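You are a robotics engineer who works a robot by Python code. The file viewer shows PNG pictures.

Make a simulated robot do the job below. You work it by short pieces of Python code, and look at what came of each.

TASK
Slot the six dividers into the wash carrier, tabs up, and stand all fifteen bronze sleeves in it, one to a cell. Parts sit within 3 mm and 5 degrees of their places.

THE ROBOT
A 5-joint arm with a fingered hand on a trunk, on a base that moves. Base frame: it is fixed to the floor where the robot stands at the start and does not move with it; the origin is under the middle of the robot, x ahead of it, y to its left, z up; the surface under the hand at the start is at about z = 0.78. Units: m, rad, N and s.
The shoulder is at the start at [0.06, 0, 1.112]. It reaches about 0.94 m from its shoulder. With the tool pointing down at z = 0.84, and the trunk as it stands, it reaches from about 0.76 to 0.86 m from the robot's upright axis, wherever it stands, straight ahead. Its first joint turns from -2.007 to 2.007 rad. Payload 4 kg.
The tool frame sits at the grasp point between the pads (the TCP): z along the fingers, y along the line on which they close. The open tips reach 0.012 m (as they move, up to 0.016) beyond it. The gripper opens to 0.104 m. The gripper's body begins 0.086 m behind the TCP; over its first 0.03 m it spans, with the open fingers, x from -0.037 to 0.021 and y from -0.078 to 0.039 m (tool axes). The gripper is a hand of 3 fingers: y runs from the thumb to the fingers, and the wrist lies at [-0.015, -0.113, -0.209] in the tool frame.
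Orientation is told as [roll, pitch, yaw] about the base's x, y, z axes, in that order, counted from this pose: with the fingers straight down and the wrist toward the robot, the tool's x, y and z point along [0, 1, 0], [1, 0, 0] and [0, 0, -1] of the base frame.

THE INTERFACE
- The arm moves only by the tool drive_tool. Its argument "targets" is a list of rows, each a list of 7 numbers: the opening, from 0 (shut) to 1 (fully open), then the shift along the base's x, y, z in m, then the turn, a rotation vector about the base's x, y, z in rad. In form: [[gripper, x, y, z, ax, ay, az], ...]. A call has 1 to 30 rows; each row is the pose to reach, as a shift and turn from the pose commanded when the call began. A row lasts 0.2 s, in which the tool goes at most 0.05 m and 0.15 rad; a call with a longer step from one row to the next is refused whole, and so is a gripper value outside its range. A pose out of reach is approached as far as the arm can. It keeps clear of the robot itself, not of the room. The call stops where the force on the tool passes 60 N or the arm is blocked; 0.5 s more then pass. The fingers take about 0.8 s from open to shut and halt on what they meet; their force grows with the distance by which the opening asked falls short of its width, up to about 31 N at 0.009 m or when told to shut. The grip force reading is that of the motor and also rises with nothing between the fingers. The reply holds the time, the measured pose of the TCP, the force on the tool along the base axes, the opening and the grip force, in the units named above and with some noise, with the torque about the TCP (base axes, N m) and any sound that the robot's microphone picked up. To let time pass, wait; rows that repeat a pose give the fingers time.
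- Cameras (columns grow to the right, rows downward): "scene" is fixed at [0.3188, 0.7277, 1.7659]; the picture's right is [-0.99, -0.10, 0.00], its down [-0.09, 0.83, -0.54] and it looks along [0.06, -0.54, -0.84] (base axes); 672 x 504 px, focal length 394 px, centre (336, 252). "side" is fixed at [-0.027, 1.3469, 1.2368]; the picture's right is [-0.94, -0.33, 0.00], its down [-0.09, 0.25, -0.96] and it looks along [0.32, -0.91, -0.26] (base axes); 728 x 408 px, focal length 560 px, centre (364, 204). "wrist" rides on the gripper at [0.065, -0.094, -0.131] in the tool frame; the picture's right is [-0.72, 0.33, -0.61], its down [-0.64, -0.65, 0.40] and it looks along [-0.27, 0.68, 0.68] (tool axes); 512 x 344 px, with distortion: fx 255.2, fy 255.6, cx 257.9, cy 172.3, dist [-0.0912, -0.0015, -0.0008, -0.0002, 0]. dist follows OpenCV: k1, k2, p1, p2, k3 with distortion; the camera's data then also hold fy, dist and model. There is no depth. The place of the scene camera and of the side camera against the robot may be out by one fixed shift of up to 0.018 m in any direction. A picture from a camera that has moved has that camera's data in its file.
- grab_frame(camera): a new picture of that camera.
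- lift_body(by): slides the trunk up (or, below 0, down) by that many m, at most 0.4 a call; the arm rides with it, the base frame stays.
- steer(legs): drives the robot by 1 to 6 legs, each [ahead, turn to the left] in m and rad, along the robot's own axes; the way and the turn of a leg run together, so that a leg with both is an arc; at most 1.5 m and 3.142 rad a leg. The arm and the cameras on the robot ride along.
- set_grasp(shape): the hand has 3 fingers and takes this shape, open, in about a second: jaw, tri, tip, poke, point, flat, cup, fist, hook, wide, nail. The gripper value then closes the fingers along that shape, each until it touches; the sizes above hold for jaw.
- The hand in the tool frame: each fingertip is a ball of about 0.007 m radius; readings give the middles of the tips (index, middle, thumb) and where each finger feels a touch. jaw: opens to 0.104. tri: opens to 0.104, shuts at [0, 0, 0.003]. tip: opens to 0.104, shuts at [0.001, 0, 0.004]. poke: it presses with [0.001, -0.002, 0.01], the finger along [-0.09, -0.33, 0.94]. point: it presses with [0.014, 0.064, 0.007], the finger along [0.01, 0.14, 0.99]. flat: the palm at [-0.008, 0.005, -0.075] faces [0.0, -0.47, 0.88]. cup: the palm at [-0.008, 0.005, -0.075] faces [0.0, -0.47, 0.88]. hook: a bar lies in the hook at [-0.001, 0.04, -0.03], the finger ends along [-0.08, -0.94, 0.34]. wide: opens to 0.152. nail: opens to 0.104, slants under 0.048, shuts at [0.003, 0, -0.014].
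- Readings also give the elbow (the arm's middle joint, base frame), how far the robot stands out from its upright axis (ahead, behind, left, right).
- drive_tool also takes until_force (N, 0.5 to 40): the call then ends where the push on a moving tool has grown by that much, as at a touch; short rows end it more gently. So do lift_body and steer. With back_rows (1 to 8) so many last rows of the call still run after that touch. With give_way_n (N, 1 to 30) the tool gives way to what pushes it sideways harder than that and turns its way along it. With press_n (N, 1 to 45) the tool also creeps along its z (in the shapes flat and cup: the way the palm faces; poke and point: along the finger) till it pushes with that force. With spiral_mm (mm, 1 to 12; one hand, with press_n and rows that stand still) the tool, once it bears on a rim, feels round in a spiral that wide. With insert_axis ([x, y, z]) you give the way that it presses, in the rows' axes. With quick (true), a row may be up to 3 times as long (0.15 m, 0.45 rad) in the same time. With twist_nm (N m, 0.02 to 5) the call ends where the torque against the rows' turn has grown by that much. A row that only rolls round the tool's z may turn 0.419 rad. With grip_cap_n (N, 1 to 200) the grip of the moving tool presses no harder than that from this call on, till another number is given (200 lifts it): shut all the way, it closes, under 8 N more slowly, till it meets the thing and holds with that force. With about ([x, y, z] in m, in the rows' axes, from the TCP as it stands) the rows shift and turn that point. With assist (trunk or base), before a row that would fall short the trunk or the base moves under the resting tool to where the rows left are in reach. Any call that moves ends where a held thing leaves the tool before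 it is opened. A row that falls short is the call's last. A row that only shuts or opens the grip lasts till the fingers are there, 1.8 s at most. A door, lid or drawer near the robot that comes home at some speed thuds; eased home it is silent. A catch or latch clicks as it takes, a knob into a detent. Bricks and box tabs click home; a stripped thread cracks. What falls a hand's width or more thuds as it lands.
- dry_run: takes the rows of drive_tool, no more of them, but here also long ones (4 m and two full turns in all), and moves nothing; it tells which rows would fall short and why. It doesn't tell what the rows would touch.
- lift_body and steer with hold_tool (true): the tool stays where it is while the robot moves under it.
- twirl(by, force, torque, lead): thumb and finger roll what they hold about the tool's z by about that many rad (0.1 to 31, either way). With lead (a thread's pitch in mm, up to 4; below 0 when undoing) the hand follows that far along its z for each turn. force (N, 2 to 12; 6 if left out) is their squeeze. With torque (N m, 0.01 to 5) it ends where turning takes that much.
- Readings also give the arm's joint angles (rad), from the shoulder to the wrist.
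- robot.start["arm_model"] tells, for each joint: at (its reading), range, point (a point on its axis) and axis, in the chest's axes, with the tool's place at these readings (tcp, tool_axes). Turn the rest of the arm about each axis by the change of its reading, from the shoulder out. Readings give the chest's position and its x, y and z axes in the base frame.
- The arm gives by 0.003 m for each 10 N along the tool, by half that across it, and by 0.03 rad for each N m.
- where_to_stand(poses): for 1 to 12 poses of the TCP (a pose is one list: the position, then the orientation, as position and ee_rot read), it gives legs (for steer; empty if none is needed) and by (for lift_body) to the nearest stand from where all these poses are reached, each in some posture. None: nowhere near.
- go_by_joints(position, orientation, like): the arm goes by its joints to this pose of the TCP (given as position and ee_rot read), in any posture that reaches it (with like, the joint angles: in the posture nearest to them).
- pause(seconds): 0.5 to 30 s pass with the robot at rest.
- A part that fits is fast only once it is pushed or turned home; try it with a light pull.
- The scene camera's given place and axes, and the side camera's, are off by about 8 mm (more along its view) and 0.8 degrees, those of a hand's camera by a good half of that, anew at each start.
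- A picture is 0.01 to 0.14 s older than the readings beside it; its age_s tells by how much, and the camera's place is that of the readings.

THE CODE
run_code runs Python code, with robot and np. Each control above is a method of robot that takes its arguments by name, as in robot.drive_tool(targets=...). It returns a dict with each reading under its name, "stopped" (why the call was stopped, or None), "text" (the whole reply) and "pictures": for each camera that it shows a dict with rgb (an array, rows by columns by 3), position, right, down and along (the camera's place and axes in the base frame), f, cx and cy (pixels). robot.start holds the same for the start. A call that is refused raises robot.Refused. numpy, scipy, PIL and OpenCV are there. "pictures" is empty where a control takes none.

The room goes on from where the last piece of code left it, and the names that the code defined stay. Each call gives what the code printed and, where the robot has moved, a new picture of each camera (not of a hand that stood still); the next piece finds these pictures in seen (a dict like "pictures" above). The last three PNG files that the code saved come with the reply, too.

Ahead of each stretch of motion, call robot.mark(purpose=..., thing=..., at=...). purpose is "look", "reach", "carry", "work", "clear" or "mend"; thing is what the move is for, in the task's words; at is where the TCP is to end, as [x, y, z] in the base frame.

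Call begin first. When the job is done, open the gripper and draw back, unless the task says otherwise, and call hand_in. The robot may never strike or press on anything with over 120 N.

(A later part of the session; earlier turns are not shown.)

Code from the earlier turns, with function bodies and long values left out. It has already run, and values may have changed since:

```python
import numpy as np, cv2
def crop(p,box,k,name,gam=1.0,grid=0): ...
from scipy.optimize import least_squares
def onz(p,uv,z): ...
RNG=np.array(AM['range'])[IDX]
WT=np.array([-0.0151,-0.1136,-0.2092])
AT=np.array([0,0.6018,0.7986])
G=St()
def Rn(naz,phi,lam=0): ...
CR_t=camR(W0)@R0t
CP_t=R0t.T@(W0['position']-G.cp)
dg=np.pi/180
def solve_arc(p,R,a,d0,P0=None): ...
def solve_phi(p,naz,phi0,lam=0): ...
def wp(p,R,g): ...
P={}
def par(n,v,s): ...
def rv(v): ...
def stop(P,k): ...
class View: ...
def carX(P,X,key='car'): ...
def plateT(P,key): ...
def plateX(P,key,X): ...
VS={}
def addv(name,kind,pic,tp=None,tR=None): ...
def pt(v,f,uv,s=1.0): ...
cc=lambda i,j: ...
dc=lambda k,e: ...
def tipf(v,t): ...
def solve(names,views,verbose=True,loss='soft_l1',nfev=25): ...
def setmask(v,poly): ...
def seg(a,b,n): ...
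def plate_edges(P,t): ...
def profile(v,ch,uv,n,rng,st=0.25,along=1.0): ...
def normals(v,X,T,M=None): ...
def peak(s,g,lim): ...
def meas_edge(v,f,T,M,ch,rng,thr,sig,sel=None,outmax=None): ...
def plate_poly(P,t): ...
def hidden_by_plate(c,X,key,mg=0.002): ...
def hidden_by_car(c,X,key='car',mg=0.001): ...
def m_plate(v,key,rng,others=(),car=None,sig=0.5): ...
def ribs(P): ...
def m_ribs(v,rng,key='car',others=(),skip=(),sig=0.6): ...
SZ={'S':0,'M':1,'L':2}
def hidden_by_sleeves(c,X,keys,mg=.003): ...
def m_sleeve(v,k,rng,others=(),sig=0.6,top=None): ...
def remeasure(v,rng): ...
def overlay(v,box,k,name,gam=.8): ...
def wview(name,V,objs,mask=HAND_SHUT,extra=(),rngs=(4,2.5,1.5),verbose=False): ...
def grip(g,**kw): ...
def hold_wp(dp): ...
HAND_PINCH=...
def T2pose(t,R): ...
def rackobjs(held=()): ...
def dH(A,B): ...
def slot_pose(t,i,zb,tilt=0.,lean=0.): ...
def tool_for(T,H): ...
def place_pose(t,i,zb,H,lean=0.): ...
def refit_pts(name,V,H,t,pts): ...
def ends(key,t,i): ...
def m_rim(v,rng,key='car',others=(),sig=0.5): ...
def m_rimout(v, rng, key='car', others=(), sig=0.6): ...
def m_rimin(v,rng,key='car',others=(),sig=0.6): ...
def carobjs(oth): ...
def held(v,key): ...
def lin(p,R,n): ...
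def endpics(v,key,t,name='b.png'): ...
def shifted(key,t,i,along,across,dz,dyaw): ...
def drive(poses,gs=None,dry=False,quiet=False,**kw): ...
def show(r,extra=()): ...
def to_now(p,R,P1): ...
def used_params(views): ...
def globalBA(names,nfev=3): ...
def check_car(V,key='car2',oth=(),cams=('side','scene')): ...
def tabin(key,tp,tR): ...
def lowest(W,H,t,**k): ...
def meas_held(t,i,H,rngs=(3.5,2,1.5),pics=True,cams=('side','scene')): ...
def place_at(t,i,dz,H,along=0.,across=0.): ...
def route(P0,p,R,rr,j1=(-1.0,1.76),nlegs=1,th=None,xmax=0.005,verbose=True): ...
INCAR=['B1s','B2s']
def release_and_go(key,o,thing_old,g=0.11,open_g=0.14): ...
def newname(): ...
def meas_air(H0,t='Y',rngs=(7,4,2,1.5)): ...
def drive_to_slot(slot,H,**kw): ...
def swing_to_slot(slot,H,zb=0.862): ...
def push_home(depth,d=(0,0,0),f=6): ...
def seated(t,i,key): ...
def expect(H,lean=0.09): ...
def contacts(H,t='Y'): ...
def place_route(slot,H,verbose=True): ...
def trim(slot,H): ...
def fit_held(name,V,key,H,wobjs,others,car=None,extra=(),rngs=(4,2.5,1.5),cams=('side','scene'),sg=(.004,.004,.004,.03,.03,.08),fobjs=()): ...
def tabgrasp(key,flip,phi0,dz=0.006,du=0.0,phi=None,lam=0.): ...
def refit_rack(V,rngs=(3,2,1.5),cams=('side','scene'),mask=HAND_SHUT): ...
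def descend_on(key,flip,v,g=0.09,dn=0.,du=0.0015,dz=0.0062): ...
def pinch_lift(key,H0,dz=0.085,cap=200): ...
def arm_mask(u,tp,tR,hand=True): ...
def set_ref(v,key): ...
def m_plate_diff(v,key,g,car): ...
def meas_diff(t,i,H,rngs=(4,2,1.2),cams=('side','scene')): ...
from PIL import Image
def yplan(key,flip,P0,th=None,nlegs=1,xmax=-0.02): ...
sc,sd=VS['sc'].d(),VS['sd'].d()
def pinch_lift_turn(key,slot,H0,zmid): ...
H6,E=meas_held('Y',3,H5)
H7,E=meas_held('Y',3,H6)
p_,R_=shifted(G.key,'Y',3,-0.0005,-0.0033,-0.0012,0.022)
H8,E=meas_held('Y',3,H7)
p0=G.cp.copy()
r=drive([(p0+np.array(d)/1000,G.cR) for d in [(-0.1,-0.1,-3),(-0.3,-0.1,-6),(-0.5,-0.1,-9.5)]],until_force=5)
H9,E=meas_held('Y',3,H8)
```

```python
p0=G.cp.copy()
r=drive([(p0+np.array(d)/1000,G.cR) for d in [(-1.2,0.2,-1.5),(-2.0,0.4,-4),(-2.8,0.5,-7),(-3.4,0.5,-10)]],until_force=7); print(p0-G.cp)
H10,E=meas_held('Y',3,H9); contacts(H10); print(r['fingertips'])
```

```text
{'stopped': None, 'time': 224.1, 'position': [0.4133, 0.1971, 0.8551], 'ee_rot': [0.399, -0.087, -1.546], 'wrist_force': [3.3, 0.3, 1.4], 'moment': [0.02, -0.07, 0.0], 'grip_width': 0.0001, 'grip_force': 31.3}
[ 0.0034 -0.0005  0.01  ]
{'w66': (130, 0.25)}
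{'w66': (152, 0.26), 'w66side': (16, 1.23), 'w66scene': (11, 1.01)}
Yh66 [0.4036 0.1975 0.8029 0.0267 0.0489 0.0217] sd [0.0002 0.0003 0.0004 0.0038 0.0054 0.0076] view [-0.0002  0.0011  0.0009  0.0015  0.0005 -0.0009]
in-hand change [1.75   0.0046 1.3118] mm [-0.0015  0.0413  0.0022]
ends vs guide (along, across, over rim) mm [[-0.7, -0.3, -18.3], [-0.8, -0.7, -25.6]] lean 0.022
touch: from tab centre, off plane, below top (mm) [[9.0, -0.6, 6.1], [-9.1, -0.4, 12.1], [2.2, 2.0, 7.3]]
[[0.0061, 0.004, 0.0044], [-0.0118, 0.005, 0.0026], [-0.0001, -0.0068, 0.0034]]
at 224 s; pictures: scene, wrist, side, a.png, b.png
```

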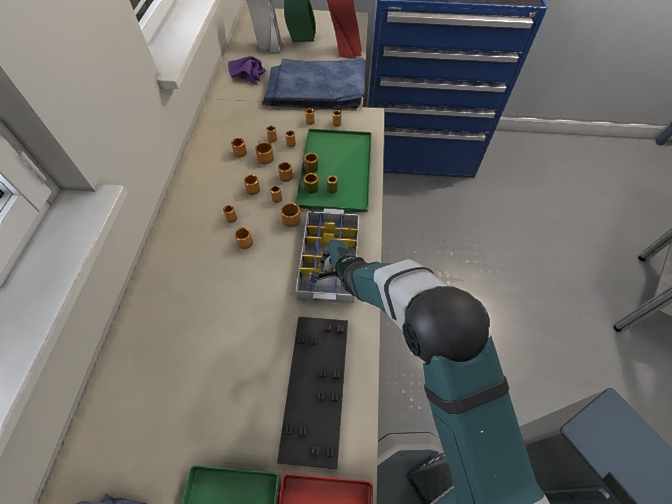

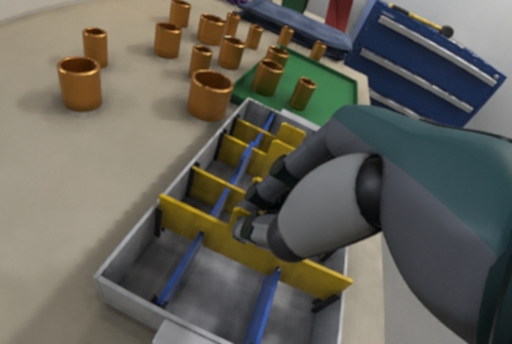

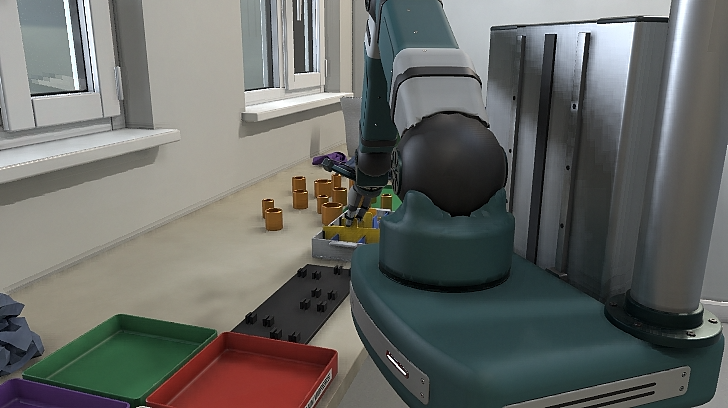

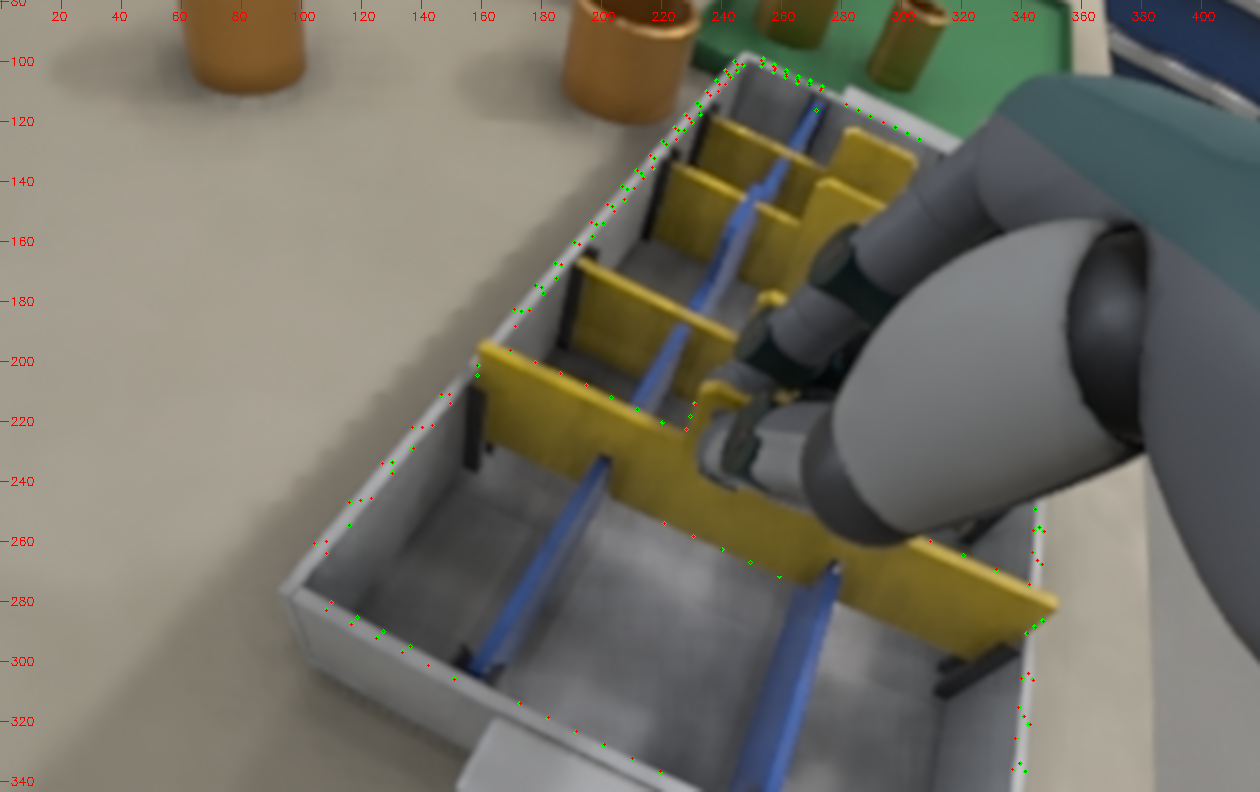

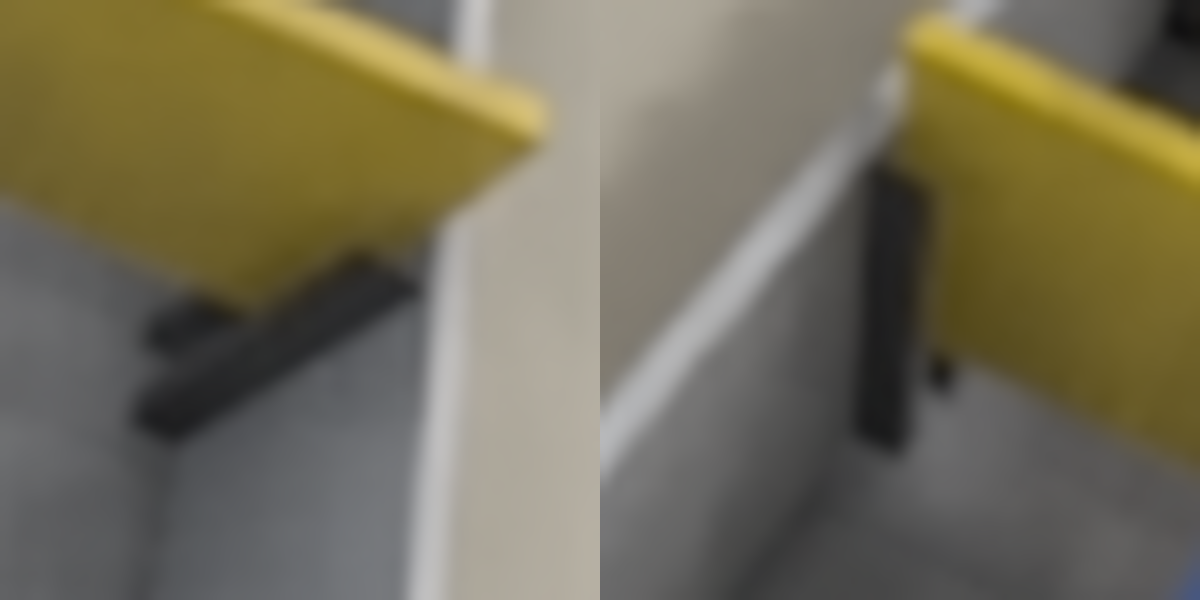

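```python
robot.mark(purpose='work',thing='yellow divider',at=[0.412,0.197,0.836])
V=push_home(0.022,(-0.0008,0.0002,0),f=7); print(G.r['touch'])
def seat_pic(V,i,name='a.png'):
    v=wview(newname(),V,carobjs(INCAR),HAND_PINCH); par('Yt',T2pose(*slot_pose('Y',i,0.785)),[.001,.001,.003,.005,.01,.03])
    a=crop(v.pic,(140,160,380,320),5,None,gam=.8); L,Hh,T,tc,tw,th=P['Y']
    for yy in (-T/2,T/2):
        X=plateX(P,'Yt',[[u,yy,Hh] for u in np.linspace(-L/2,L/2,25)]+[[u,yy,0] for u in np.linspace(-L/2,L/2,25)]*int(yy>0)+[[tc+u,yy,Hh+th] for u in np.linspace(-tw/2,tw/2,5)])
        for u in v.proj(P,X): cv2.circle(a,tuple(((u-[140,160]+.5)*5).astype(int).tolist()),2,(255,0,0),-1)
    Image.fromarray(a).save(name); return v
v=seat_pic(V,3)
```

```text
{'stopped': 'stopped in row 6: the force on the tool changed by as much as was aske', 'time': 225.8, 'position': [0.4111, 0.1967, 0.8374], 'ee_rot': [0.4, -0.087, -1.548], 'wrist_force': [0.6, 2.5, 2.8], 'moment': [0.01, -0.12, 0.03], 'grip_width': 0.0001, 'grip_force': 30.9}
went [0.0009 0.0002 0.0175] depth now 0.03948906967201571
[[0.0048, -0.0002, 0.0036], [-0.0108, 0.0002, 0.0024], [-0.0002, -0.0035, 0.003]]
{'w67': (138, 0.3)}
at 226 s; pictures: scene, wrist, side, b.png, a.png
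```

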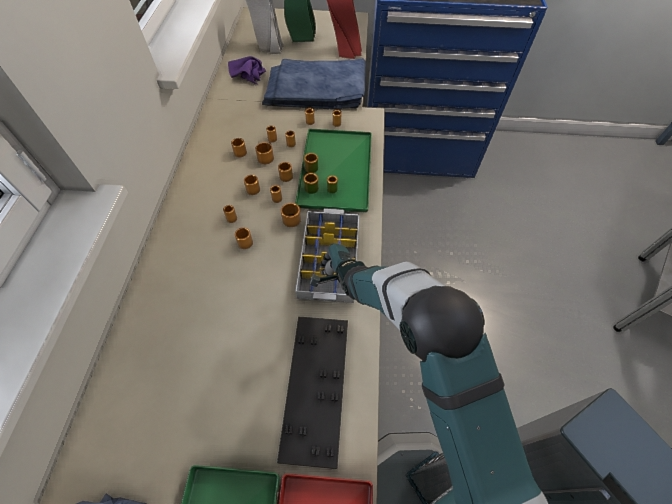

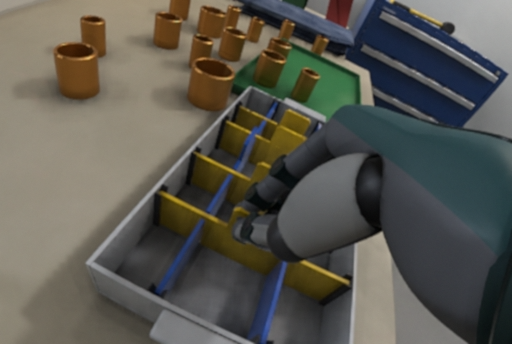

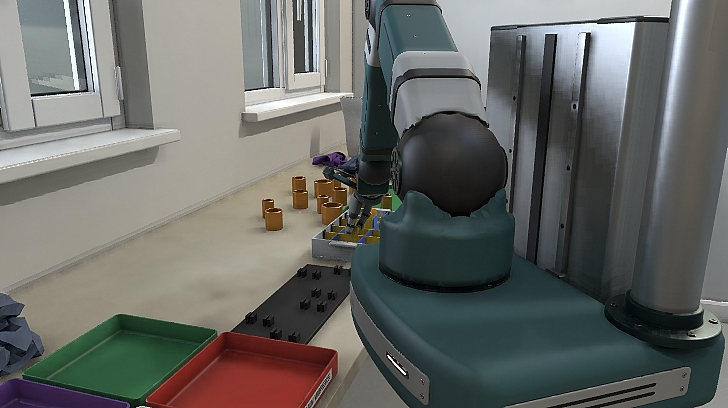

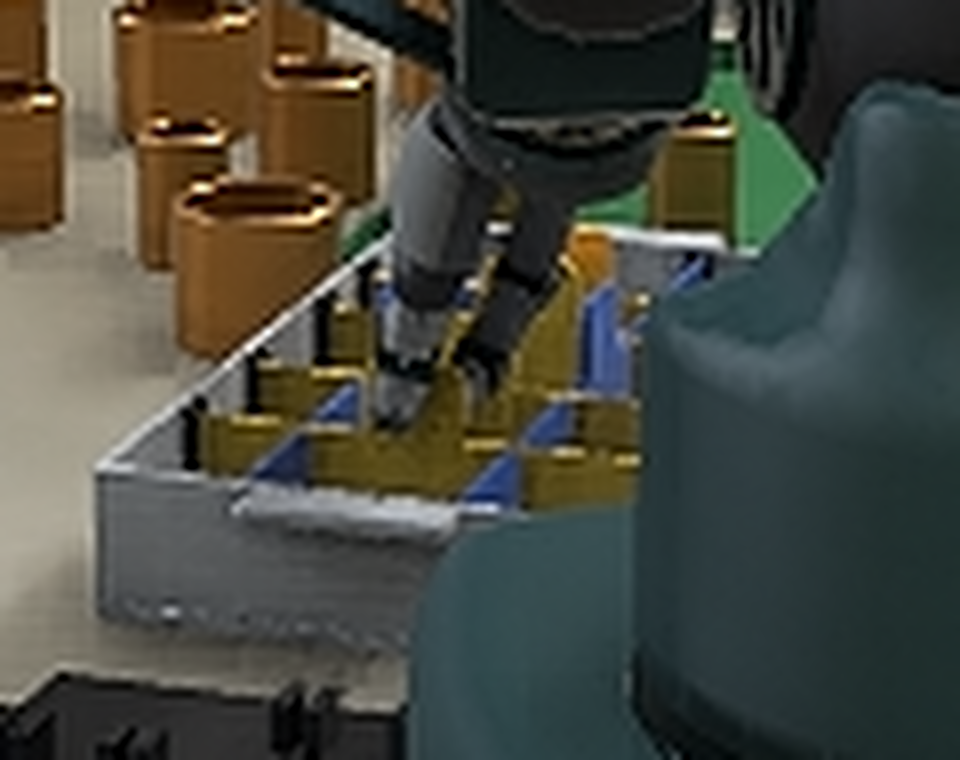

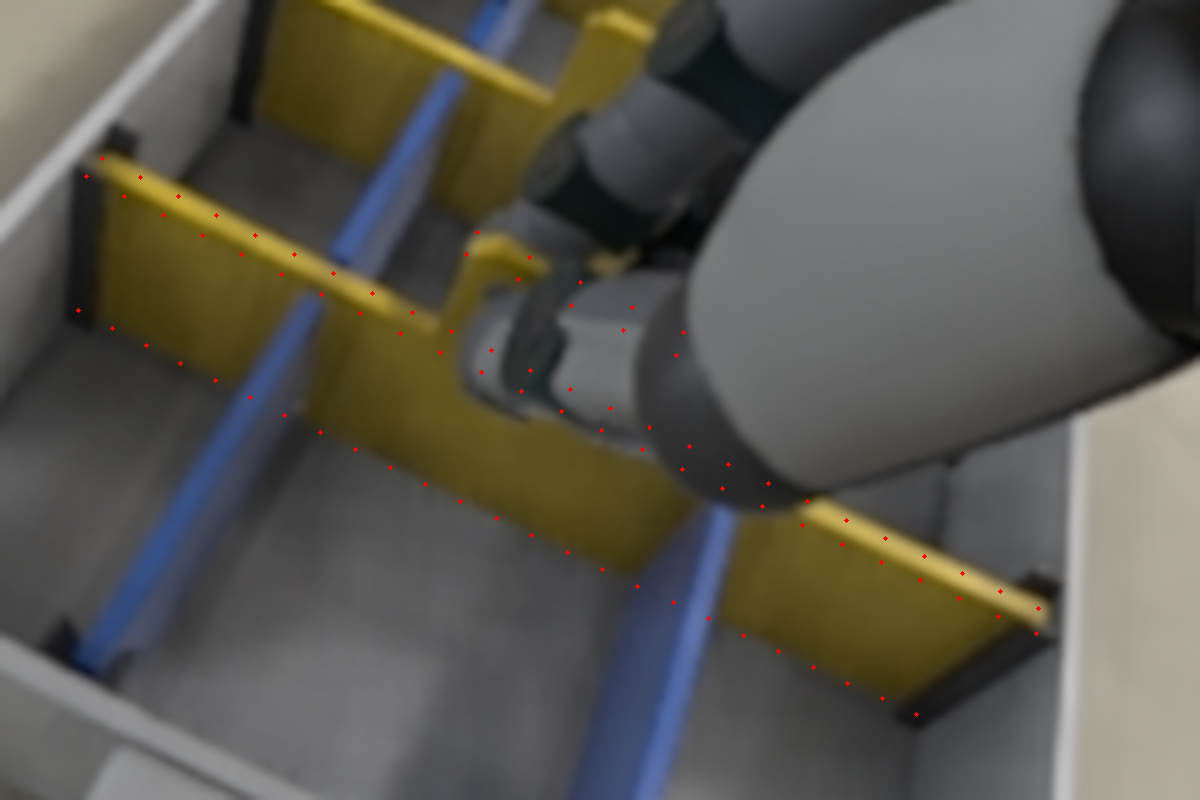

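```python
seated('Y',3,'Y3s')
print([(V_['name'],V_['r'].get('grip_width')) for V_ in G.views][:14])
print('cabinet',onz(sc,[(385,175),(475,177),(480,140)],0.0))
print(P['sr'],P['sh'],P['zt'],P['tray'],P['B'],P['Y'],P['he'],CP_t,WT,AT,RNG)
class HV: pass
def tproj(X,pic=None):
    p=pic or G.views[-1]['wrist']; h=P['he']; c=CP_t+h[:3]; M=CR_t@rv(h[3:]).T
    Y=(np.atleast_2d(X)-c)@M.T; x=Y[:,0]/Y[:,2]; y=Y[:,1]/Y[:,2]; k1,k2,p1,p2,k3=p['dist']; r2=x*x+y*y; g=1+k1*r2+k2*r2*r2
    x,y=x*g+2*p1*x*y+p2*(r2+2*x*x), y*g+p1*(r2+2*y*y)+2*p2*x*y
    return np.c_[p['f']*x+p['cx'],p['fy']*y+p['cy']],Y[:,2]
def draw_caps(pic,caps,box,k,name=None,gam=.7):
    a=crop(pic,box,k,None,gam=gam,grid=20)
    for X,r_ in caps:
        uv,d=tproj(X); c=CP_t+P['he'][:3]; n=(np.array(X)-c); D=np.linalg.norm(n); n/=D; e1=np.cross(n,[0,0,1.]); e1/=np.linalg.norm(e1); e2=np.cross(n,e1)
        A=np.linspace(0,2*np.pi,30); U,_=tproj(np.array(X)+r_*(np.outer(np.cos(A),e1)+np.outer(np.sin(A),e2)))
        cv2.polylines(a,[((U-box[:2]+.5)*k).astype(np.int32)],True,(255,0,0),1)
    if name: Image.fromarray(a).save(name)
    return a
p0_=robot.start['pictures']['wrist']; ft=np.array(robot.start['fingertips']); print(ft)
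draw_caps(p0_,[(f,.007) for f in ft],(130,60,460,344),4,'a.png')
Vv=[V_ for V_ in G.views if V_['name']=='rY3r'][-1]; ft=np.array(Vv['r']['fingertips']); print(ft)
draw_caps(Vv['wrist'],[(f,.007) for f in ft]+[(ft[0]+[0,.014,-.015],.0084),(ft[2]+[0,-.012,-.016],.0084)],(180,100,400,300),5,'b.png')
crop(Vv['side'],(200,195,320,290),10,'c.png',gam=.7);
```

```text
[('car1', 0.1037), ('car2', 0.1037), ('rack1', 0.1037), ('rack2', 0.0158), ('g1', 0.0142), ('h1', 0.0002), ('h2', 0.0002), ('h3', 0.0002), ('h4', 0.0002), ('h5', 0.0002), ('h6', 0.0002), ('h7', 0.0002), ('h8', 0.0002), ('h9', 0.0002)]
cabinet [[ 0.208  -0.9782  0.    ]
 [-0.3332 -1.022   0.    ]
 [-0.3917 -1.3557  0.    ]]
[0.0154 0.0213 0.0277] [0.0483] [0.7802] [0.0055] [ 0.2623  0.0347  0.004  -0.0117  0.0291  0.0225] [0.1486 0.0348 0.0039 0.006  0.0295 0.0222] [-0.0046  0.0008  0.0032  0.0008  0.0016 -0.0096] [ 0.0649 -0.0931 -0.1311] [-0.0151 -0.1136 -0.2092] [0.     0.6018 0.7986] [[-1.9548  1.9548]
 [-0.3142  2.7053]
 [ 0.0349  2.5656]
 [-2.0071  2.0071]
 [-3.002   3.002 ]]
[[ 0.0057  0.0582  0.003 ]
 [-0.0111  0.0594  0.0046]
 [ 0.0002 -0.0597  0.002 ]]
[[ 0.0067  0.0117  0.0039]
 [-0.0119  0.0129  0.0041]
 [ 0.     -0.0133  0.0017]]
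at 226 s; pictures: a.png, b.png, c.png
```

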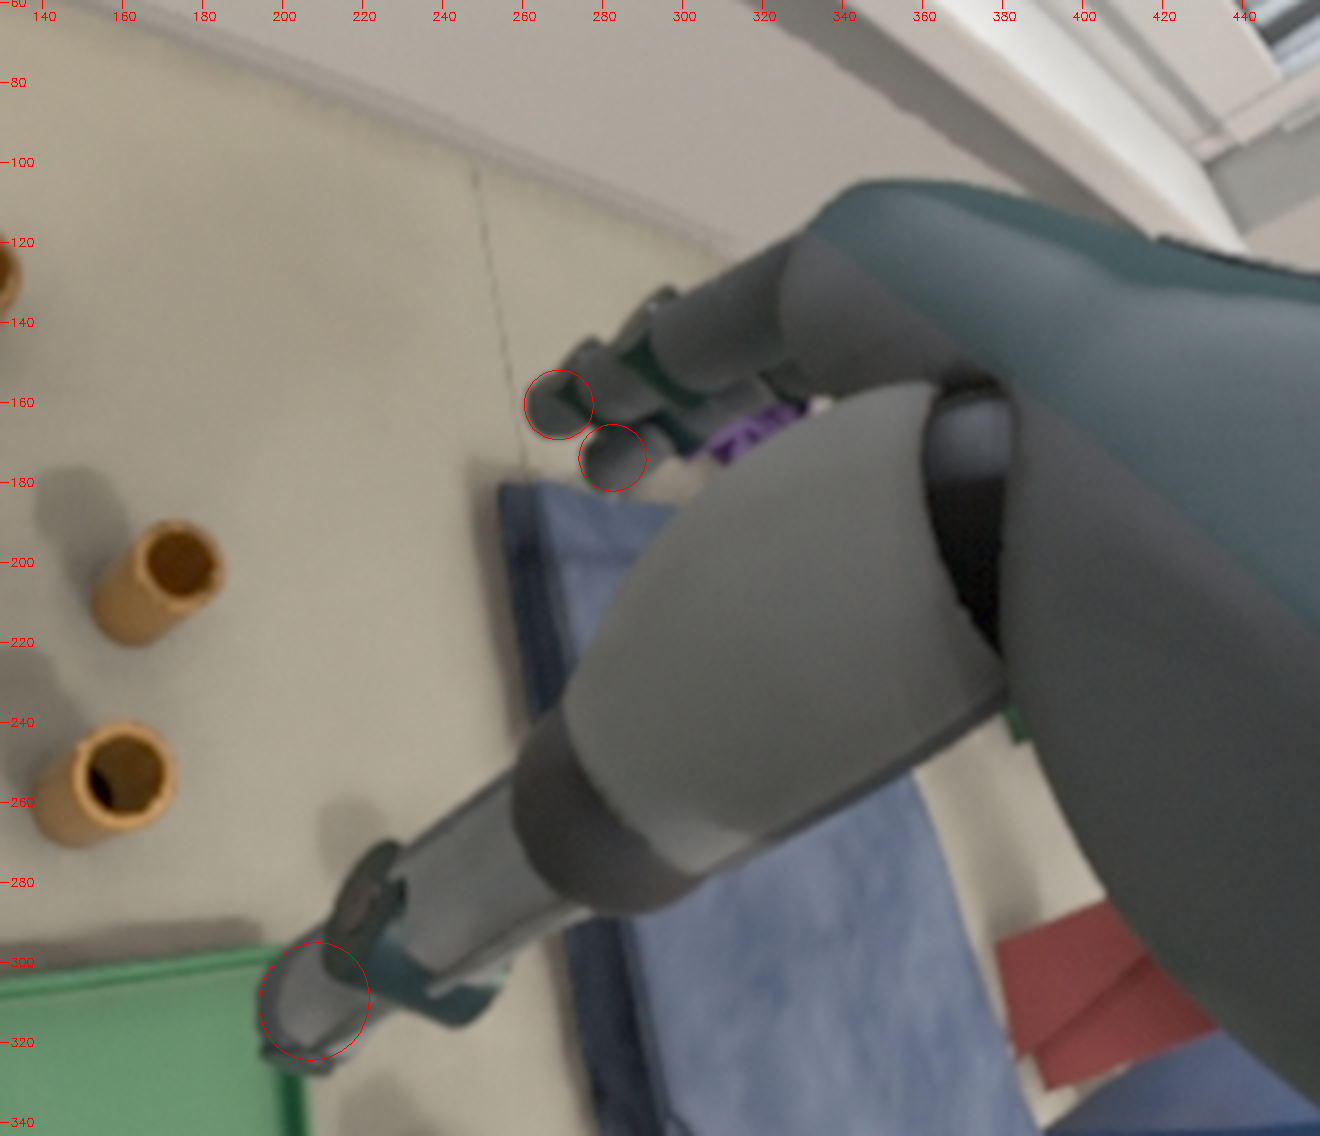

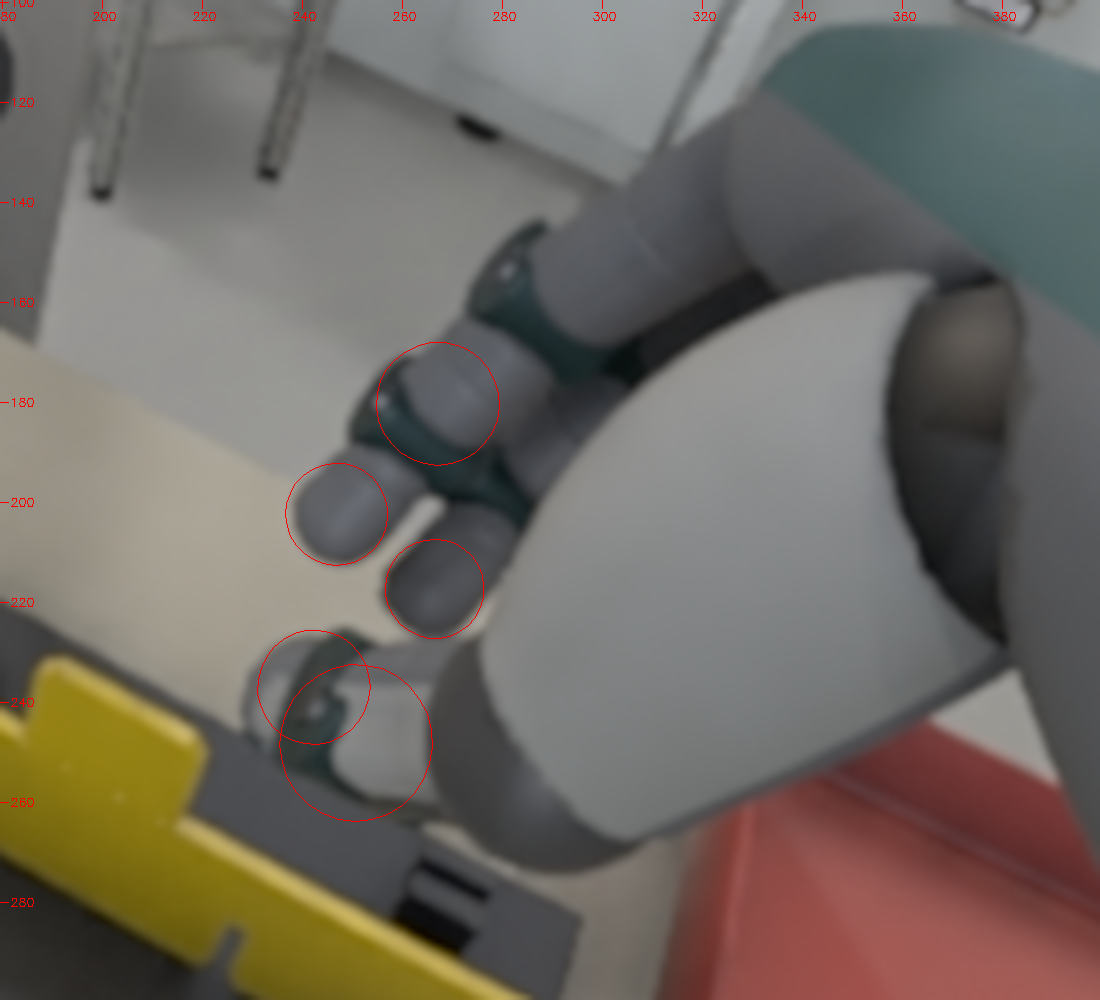

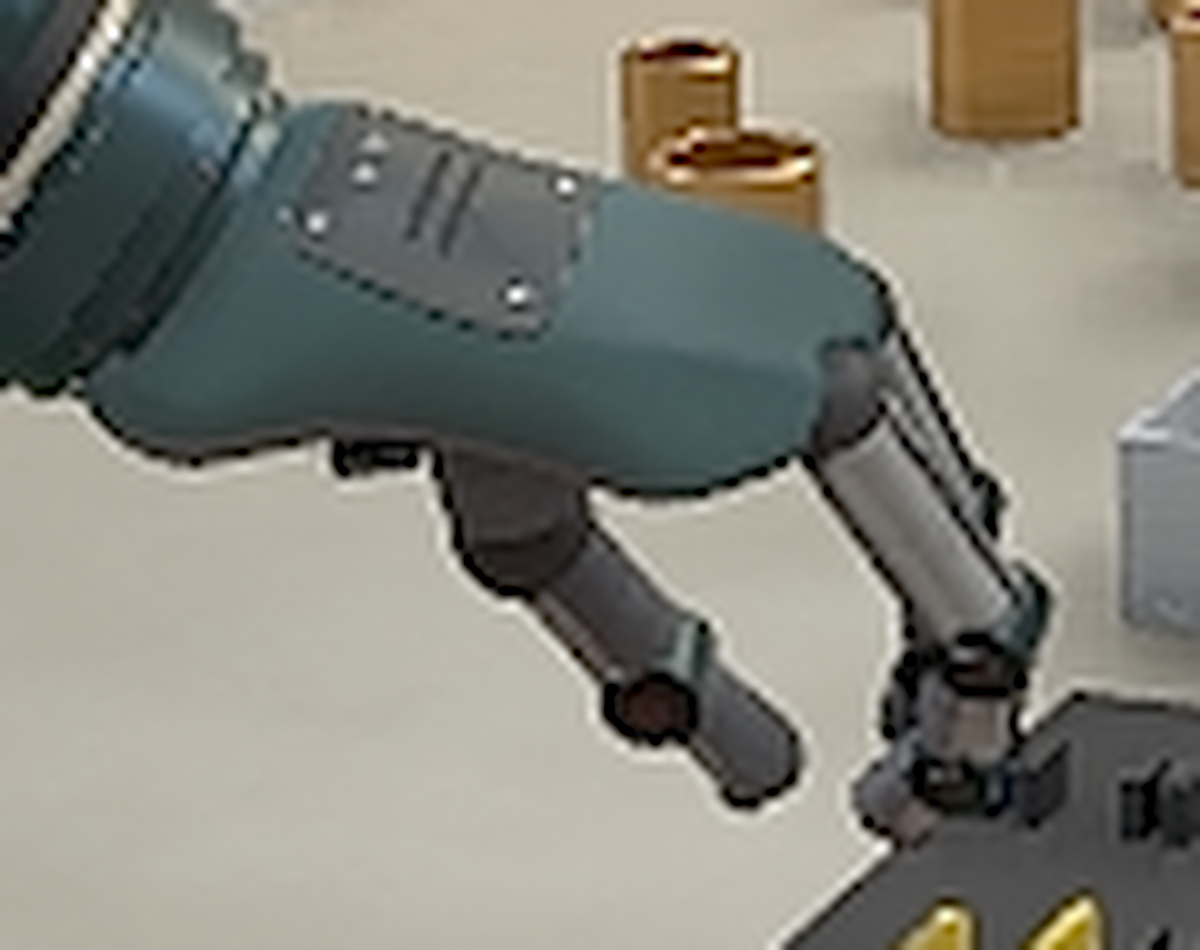

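```python
def tback(uv,x):
    s=least_squares(lambda q:(tproj([x,q[0],q[1]])[0][0]-uv),[0,0]); return np.r_[x,s.x]*1000
for n,uv,x in [('open tip',(269,160.5),.0057),('open DIP',(278,156),.0065),('open PIP',(296,148),.008),('open IP',(233,297),0),('shut tip',(247,202),.0067),('shut DIP',(262,184),.007),('shut PIP',(287,162),.008),('shut IP',(249,243),0.001),('shut th',(240,238),0.001)]:
    print(n,tback(np.array(uv),x).round(1))
u=VS['sd']; tp,tR=Vv['tp'],Vv['tR']; u=addv('tmp','side',Vv['side'])
def sback(uv,x):
    s=least_squares(lambda q:(u.proj(P,tp+tR@np.array([x,q[0],q[1]]))[0]-uv),[0,0]); return np.r_[x,s.x]*1000
f=lambda a,b:np.array([200+a/10-.5,195+b/10-.5])
for n,uv,x in [('th tip',f(755,760),0),('th IP',f(665,680),0),('th MCP',f(520,530),0),('mid tip',f(895,795),-.012),('mid DIP',f(965,775),-.013),('mid PIP',f(990,635),-.015),('mid MCP',f(850,400),-.018)]:
    print(n,sback(uv,x).round(1))
```

```text
open tip [ 5.7 59.1  3.6]
open DIP [  6.5  53.8 -10.4]
open PIP [  8.   43.1 -34.5]
open IP [  0.  -53.8 -16.9]
shut tip [ 6.7 12.   3.9]
shut DIP [ 7.  24.  -6.8]
shut PIP [  8.   31.  -30.2]
shut IP [  1.  -22.1 -11.9]
shut th [  1.  -14.8   1.9]
th tip [  0.  -16.4   6.3]
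th IP [  0.  -24.4 -13.5]
th MCP [  0.  -35.2 -49. ]
mid tip [-12.   11.9   5.3]
mid DIP [-13.   25.6   1.3]
mid PIP [-15.   41.8 -30.2]
mid MCP [-18.   39.3 -83.3]
at 226 s; pictures: none, as the robot has not moved
```

```python
gx,gy=P['gx'],P['gy']; WX,WY=0.1535/2-.0015,0.2678/2-.0015; TD=0.0037
xe=[(gx[0]+TD/2,WX),(gx[1]+TD/2,gx[0]-TD/2),(-WX,gx[1]-TD/2)]
yb=[-WY-TD/2,*gy,WY+TD/2]; ye=[(yb[i]+TD/2,yb[i+1]-TD/2) for i in range(5)]
CELL={c+str(j+1):np.array([np.mean(xe[i]),np.mean(ye[j])]) for i,c in enumerate('FCN') for j in range(5)}   # F far(+x), C centre, N near(-x)
CH={c+str(j+1):np.array([np.diff(xe[i])[0],np.diff(ye[j])[0]])/2 for i,c in enumerate('FCN') for j in range(5)}
CS={k:('L' if h.min()>.028 else 'M' if h.min()>.022 else 'S') for k,h in CH.items()}
for k in CELL: print(k,CS[k],(CELL[k]*1000).round(1),(CH[k]*2000).round(1),carX(P,[*CELL[k],0])[0][:2])
RS=lambda k:P['sr'][SZ[k[0]]]; ZF=0.785; SH=0.0483
BOX=[]
for s in(1,-1):
    BOX+=[('wall',[s*(WX+.0015),0,.8],[.0015,WY+.003,.0248]),('wall',[0,s*(WY+.0015),.8],[WX+.003,.0015,.0248]),('wall',[0,s*(WY+.009),.8228],[.027,.008,.002])]
for x in gx: BOX+=[('div',[x,0,.8],[.002,WY,.0197]),('tab',[x,-0.0117,.8],[.002,.0147,.0422])]
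for y in gy: BOX+=[('div',[0,y,.8],[WX,.002,.0197]),('tab',[0.006,y,.8],[.0148,.002,.0422])]
for y in gy:
    for s in(1,-1): BOX+=[('rib',[s*(WX-.003),y,.8],[.003,.0055,.0225])]
for x in gx:
    for s in(1,-1): BOX+=[('rib',[x,s*(WY-.003),.8],[.0055,.003,.0225])]
BC=np.array([b[1] for b in BOX]); BH=np.array([b[2] for b in BOX]); BN=[b[0] for b in BOX]
def sdf_car(X,placed):
    q=np.abs(X[:,None,:]-BC)-BH; d=np.linalg.norm(np.maximum(q,0),axis=2)+np.minimum(q.max(2),0); names=list(BN)
    for k in placed:
        a=np.hypot(*(X[:,:2]-CELL[k]).T)-RS(CS[k]); b=X[:,2]-(ZF+SH); d=np.c_[d,np.hypot(np.maximum(a,0),np.maximum(b,0))+np.minimum(np.maximum(a,b),0)]; names.append(k)
    return d,names
def finger(x,w,kind):
    s=np.clip((w-.012)/.047,-.2,1)
    if kind=='t': T=np.array([x,-w,.0025]); D=T+[0,-.008+.014*s,-.016-.003*s]; Pp=np.array([x,-.035-.012*s,-.05]); rr=(.007,.0088,.0095)
    else:
        a=(.85-1.2*s if kind=='i' else 1.1-1.05*s); l=.016 if kind=='i' else .017
        T=np.array([x,w,.004]); D=T+[0,l*np.sin(a),-l*np.cos(a)]; Pp=np.array([x*1.3,(.031+.012*s) if kind=='i' else (.041+.016*s),-.032]); rr=(.007,.0084,.009)
    X=[T,(T+D)/2,D,(D+Pp)/2,Pp]; return np.array(X),np.array([rr[0],rr[0],rr[1],.0078,rr[2]])
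def hand(shape,w):
    F=[finger(0,w,'t')]+([finger(.006,w,'i'),finger(-.011,w,'m')] if shape=='jaw' else [finger(.001,w,'i')])
    return np.vstack([f[0] for f in F]),np.concatenate([f[1] for f in F])
def grasp_rel(shape,r,R,depth):
    """TCP relative to the sleeve's top centre, half opening at the hold"""
    if shape=='jaw':
        c=np.cos(np.arcsin(abs(R[2,0]))); yf=np.sqrt((r+.007)**2-(.0085*c)**2); yt=np.sqrt((r+.007)**2-(.0025*c)**2); w=(yf+yt)/2; C=np.array([-.0025,w-yf,.0035]); T=np.array([[.006,w,.004],[-.011,w,.004],[0,-w,.0025]])
    else: w=r+.007; C=np.array([.0005,0,.0033]); T=np.array([[.001,w,.004],[0,-w,.0025]])
    p=-(R@C); p[2]=-depth-(T@R.T)[:,2].max(); return p,w
def clear_cell(k,shape,th,phi=0,lam=0,lift=0,placed=(),depth=.0045,op=.003,full=False):
    R=Rn(th,phi,lam); p,w=grasp_rel(shape,RS(CS[k]),R,depth); p=p+[*CELL[k],ZF+SH+lift]; best=(9,'')
    for ww in(w,w+op):
        X,rr=hand(shape,ww); d,names=sdf_car(p+X@R.T,[c for c in placed if c!=k]); d=d-rr[:,None]; i,j=np.unravel_index(d.argmin(),d.shape)
        if d[i,j]<best[0]: best=(d[i,j],names[j]+':'+'tim'[i//5]+str(i%5))
    return best
for shape in('jaw','tip'):
  for pl,lift in(((),0.0),((),0.005),(list(CELL),0.005)):
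    print(shape,'all placed' if pl else 'empty','lift',lift)
    for k in CELL: print(k,CS[k],' '.join('%4.0f'%(1000*clear_cell(k,shape,t*dg,lift=lift,placed=pl)[0]) for t in range(-10,111,10)))
```

```text
F1 S [  57.4 -108.7] [35.7 47.5] [0.4671 0.0205]
F2 S [ 57.4 -63.5] [35.7 35.4] [0.4657 0.0656]
F3 S [ 57.4 -12.1] [35.7 60. ] [0.4642 0.117 ]
F4 S [57.4 45.2] [35.7 47.2] [0.4625 0.1743]
F5 S [ 57.4 102.5] [35.7 59.8] [0.4608 0.2315]
C1 M [   6.2 -108.7] [59.2 47.5] [0.416  0.0189]
C2 S [  6.2 -63.5] [59.2 35.4] [0.4146 0.0641]
C3 L [  6.2 -12.1] [59.2 60. ] [0.4131 0.1155]
C4 M [ 6.2 45.2] [59.2 47.2] [0.4114 0.1728]
C5 L [  6.2 102.5] [59.2 59.8] [0.4096 0.23  ]
N1 M [ -51.1 -108.7] [48.2 47.5] [0.3586 0.0172]
N2 S [-51.1 -63.5] [48.2 35.4] [0.3572 0.0623]
N3 M [-51.1 -12.1] [48.2 60. ] [0.3557 0.1137]
N4 M [-51.1  45.2] [48.2 47.2] [0.354  0.1711]
N5 M [-51.1 102.5] [48.2 59.8] [0.3523 0.2283]
jaw empty lift 0.0
F1 S   -5   -5   -5   -5   -4   -4   -5   -5   -4   -3   -3   -3   -3
F2 S   -5   -5   -5   -5   -4   -4   -5   -5   -4   -2   -1   -0    1
F3 S   -7   -6   -6   -7   -8   -8   -5   -5   -4   -1   -1   -0   -4
F4 S   -5   -5   -5   -5   -4   -4   -5   -5   -4   -2   -1    1    1
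F5 S   -5   -5   -5   -5   -4   -4   -5   -5   -4   -1   -0   -2   -2
C1 M   -1    1    1    1   -2   -6   -8   -7   -6   -8   -8   -9   -6
C2 S    0    3    0   -4   -7   -9   -7   -7   -9   -8   -8   -8   -7
C3 L   -7   -7   -8   -7   -7   -7   -6   -8   -8   -7   -7   -8   -8
C4 M    1    1    1    1   -2   -6   -8   -7   -9   -8   -7   -9   -7
C5 L    1    1    1   -1   -2   -5   -5   -4   -8   -7   -6   -6   -7
N1 M   -3   -3   -3   -3   -3   -3   -3   -3   -3   -3   -3   -3   -3
N2 S   -3   -3   -3   -3   -3   -2   -1    0   -1    1    1    0   -2
N3 M   -8   -8   -8   -7   -7   -9   -7   -2    1    1    1   -0   -2
N4 M   -3   -3   -3   -3   -3   -3   -2   -1    1    1    1   -0   -2
N5 M   -3   -3   -3   -3   -3   -3   -4   -5   -5   -5   -5   -5   -5
jaw empty lift 0.005
F1 S    0    0    0    0    1    1    0    0    1    2    2    2    2
F2 S    0    0    0    0    1    1    0    0    1    2    3    1    2
F3 S   -7   -6   -6   -7   -8   -8   -5   -1    1    2    4   -0   -4
F4 S    0    0    0    0    1    1    0    0    1    2    3    5    6
F5 S    0    0    0    0    1    1    0    0    1    2    3    2    2
C1 M    4    6    6    3   -2   -6   -8   -7   -6   -8   -8   -9   -6
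C2 S    0    4    0   -4   -7   -9   -7   -7   -9   -8   -8   -8   -7
C3 L   -7   -7   -8   -7   -7   -7   -6   -8   -8   -7   -7   -8   -8
C4 M    6    6    6    3   -2   -6   -8   -7   -9   -8   -7   -9   -7
C5 L    6    6    6    3    2    0    0   -2   -8   -7   -6   -6   -7
N1 M    2    2    2    2    2   -1    2    2    2    2    2    2    2
N2 S    0    2    2    2    1    1    4    2   -1    2    6    4    3
N3 M   -8   -8   -8   -7   -7   -9   -7   -2    3    6    6    4    3
N4 M    1    2    2    2    2   -1    2    4    5    6    6    4    3
N5 M    2    2    2    2    2    2    1    0    0    0    0    0    0
jaw all placed lift 0.005
F1 S   -1   -2   -2   -1    1    1    0   -2   -2   -2   -2   -2   -2
F2 S    0    0    0    0    1    1    0    0    1   -1   -2   -2   -1
F3 S   -7   -6   -6   -7   -8   -8   -5   -1    1    2    4   -0   -4
F4 S   -1   -2   -2   -1    1    1    0    0    1    2    3    3    3
F5 S   -6   -6   -6   -6   -5   -1    0    0    1    2    3    2    2
C1 M   -2   -2   -2   -2   -2   -6   -8   -7   -8   -8   -8   -9   -8
C2 S    0    2   -0   -4   -7   -9   -7   -8   -9   -8   -8   -8   -8
C3 L   -8   -7   -8   -8   -7   -7   -6   -8   -8   -8   -7   -8   -8
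C4 M   -2   -2   -2   -2   -2   -6   -8   -7   -9   -8   -7   -9   -8
C5 L   -8   -6   -8   -8   -4    0    0   -2   -8   -7   -6   -6   -7
N1 M   -2   -1   -2   -2   -0   -1   -1   -6   -8   -8   -5   -8   -8
N2 S    0    2    2    2    1    1    1   -1   -3   -6   -6   -6   -6
N3 M   -8   -8   -8   -8   -7   -9   -7   -2   -2   -2   -2   -2   -2
N4 M   -2   -1   -2   -2   -0   -1    2   -0   -2   -2   -2   -2   -2
N5 M   -8   -6   -8   -8   -6   -3    1    0    0   -0   -2   -2    0
tip empty lift 0.0
F1 S   -4   -4   -4   -4   -5   -5   -4   -3   -3   -3   -3   -3   -3
F2 S   -4   -4   -4   -4   -5   -5   -4   -2   -1    1    1    1   -0
F3 S   -7   -6   -7   -8   -8   -6   -4   -1   -1    2    2    2    0
F4 S   -4   -4   -4   -4   -5   -5   -4   -2   -1    1    1    1   -0
F5 S   -4   -4   -4   -4   -5   -5   -4   -1   -1   -2   -2   -1   -0
C1 M    1    1    1    1   -0   -2   -3   -8   -8   -7   -6   -7   -8
C2 S    2    2    2    3    0   -4   -7   -9   -7   -6   -6   -7   -8
C3 L   -6   -6   -6   -8   -4    1    0   -5   -8   -7   -6   -7   -8
C4 M    1    1    1    1    1    1   -4   -8   -8   -7   -6   -7   -8
C5 L    1    1    1    1   -0   -2   -4   -5   -8   -7   -6   -7   -8
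N1 M   -3   -3   -3   -3   -3   -3   -3   -3   -3   -3   -3   -3   -3
N2 S   -3   -3   -3   -3   -2   -1   -0    1    1    1    1    1    1
N3 M   -7   -7   -7   -9   -7   -3   -1   -0    1    1    1    1    1
N4 M   -3   -3   -3   -3   -3   -3   -1   -0    1    1    1    1    1
N5 M   -3   -3   -3   -3   -3   -3   -2   -3   -4   -5   -5   -5   -4
tip empty lift 0.005
F1 S    1    1    1    1    0    0    1    2    2    2    2    2    2
F2 S    1    1    1    1    0    0    1    2    3    6    6    5    1
F3 S   -7   -6   -7   -8   -8   -6   -2    2    4    6    6    6    4
F4 S    1    1    1    1    0    0    1    2    3    6    6    6    5
F5 S    1    1    1    1    0    0    1    2    3    2    2    2    3
C1 M    6    6    6    6    4    1   -3   -8   -8   -7   -6   -7   -8
C2 S    6    6    6    4    0   -4   -7   -9   -7   -6   -6   -7   -8
C3 L   -6   -6   -6   -8   -4    1    0   -5   -8   -7   -6   -7   -8
C4 M    6    6    6    6    6    1   -4   -8   -8   -7   -6   -7   -8
C5 L    6    6    6    6    4    2    0   -5   -8   -7   -6   -7   -8
N1 M    2    2    2    2    2    2    2    2    2    2    2    2    2
N2 S    2    2    2    2    2    3    4    4    6    6    6    6    6
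N3 M   -7   -7   -7   -9   -7   -3    2    5    6    6    6    6    5
N4 M    2    2    2    2    2    2    3    5    6    6    6    6    5
N5 M    2    2    2    2    2    2    2    1    1    0    0    0    1
tip all placed lift 0.005
F1 S   -2   -3   -2    1    0    0    1    2    0   -2   -3   -2    1
F2 S    1    1    1    1    0    0    1    2    0   -2   -3   -2    1
F3 S   -7   -6   -7   -8   -8   -6   -2    2    4    4    4    5    4
F4 S   -2   -3   -2    1    0    0    1    2    3    6    6    6    5
F5 S   -6   -6   -6   -6   -2    0    1    2    3    2    2    2    3
C1 M   -2   -3   -1    2    4    1   -3   -8   -8   -7   -8   -7   -8
C2 S    2    2    3    4    0   -4   -7   -9   -7   -8   -8   -8   -8
C3 L   -7   -8   -7   -8   -4    1    0   -5   -8   -7   -8   -7   -8
C4 M   -2   -3   -1    2    6    1   -4   -8   -8   -8   -8   -8   -8
C5 L   -7   -8   -7   -2    3    2    0   -5   -8   -7   -6   -7   -8
N1 M   -1   -2   -1    2    2    2    2    1   -4   -7   -8   -7   -3
N2 S    2    2    2    2    2    3    2   -2   -6   -6   -6   -6   -5
N3 M   -8   -8   -7   -9   -7   -3    2    5    1   -1   -2   -1    2
N4 M   -1   -2   -1    2    2    2    3    5    1   -2   -2   -1    2
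N5 M   -8   -8   -7   -4   -0    2    2    1    1   -1   -2   -1    1
at 226 s; pictures: none, as the robot has not moved
```

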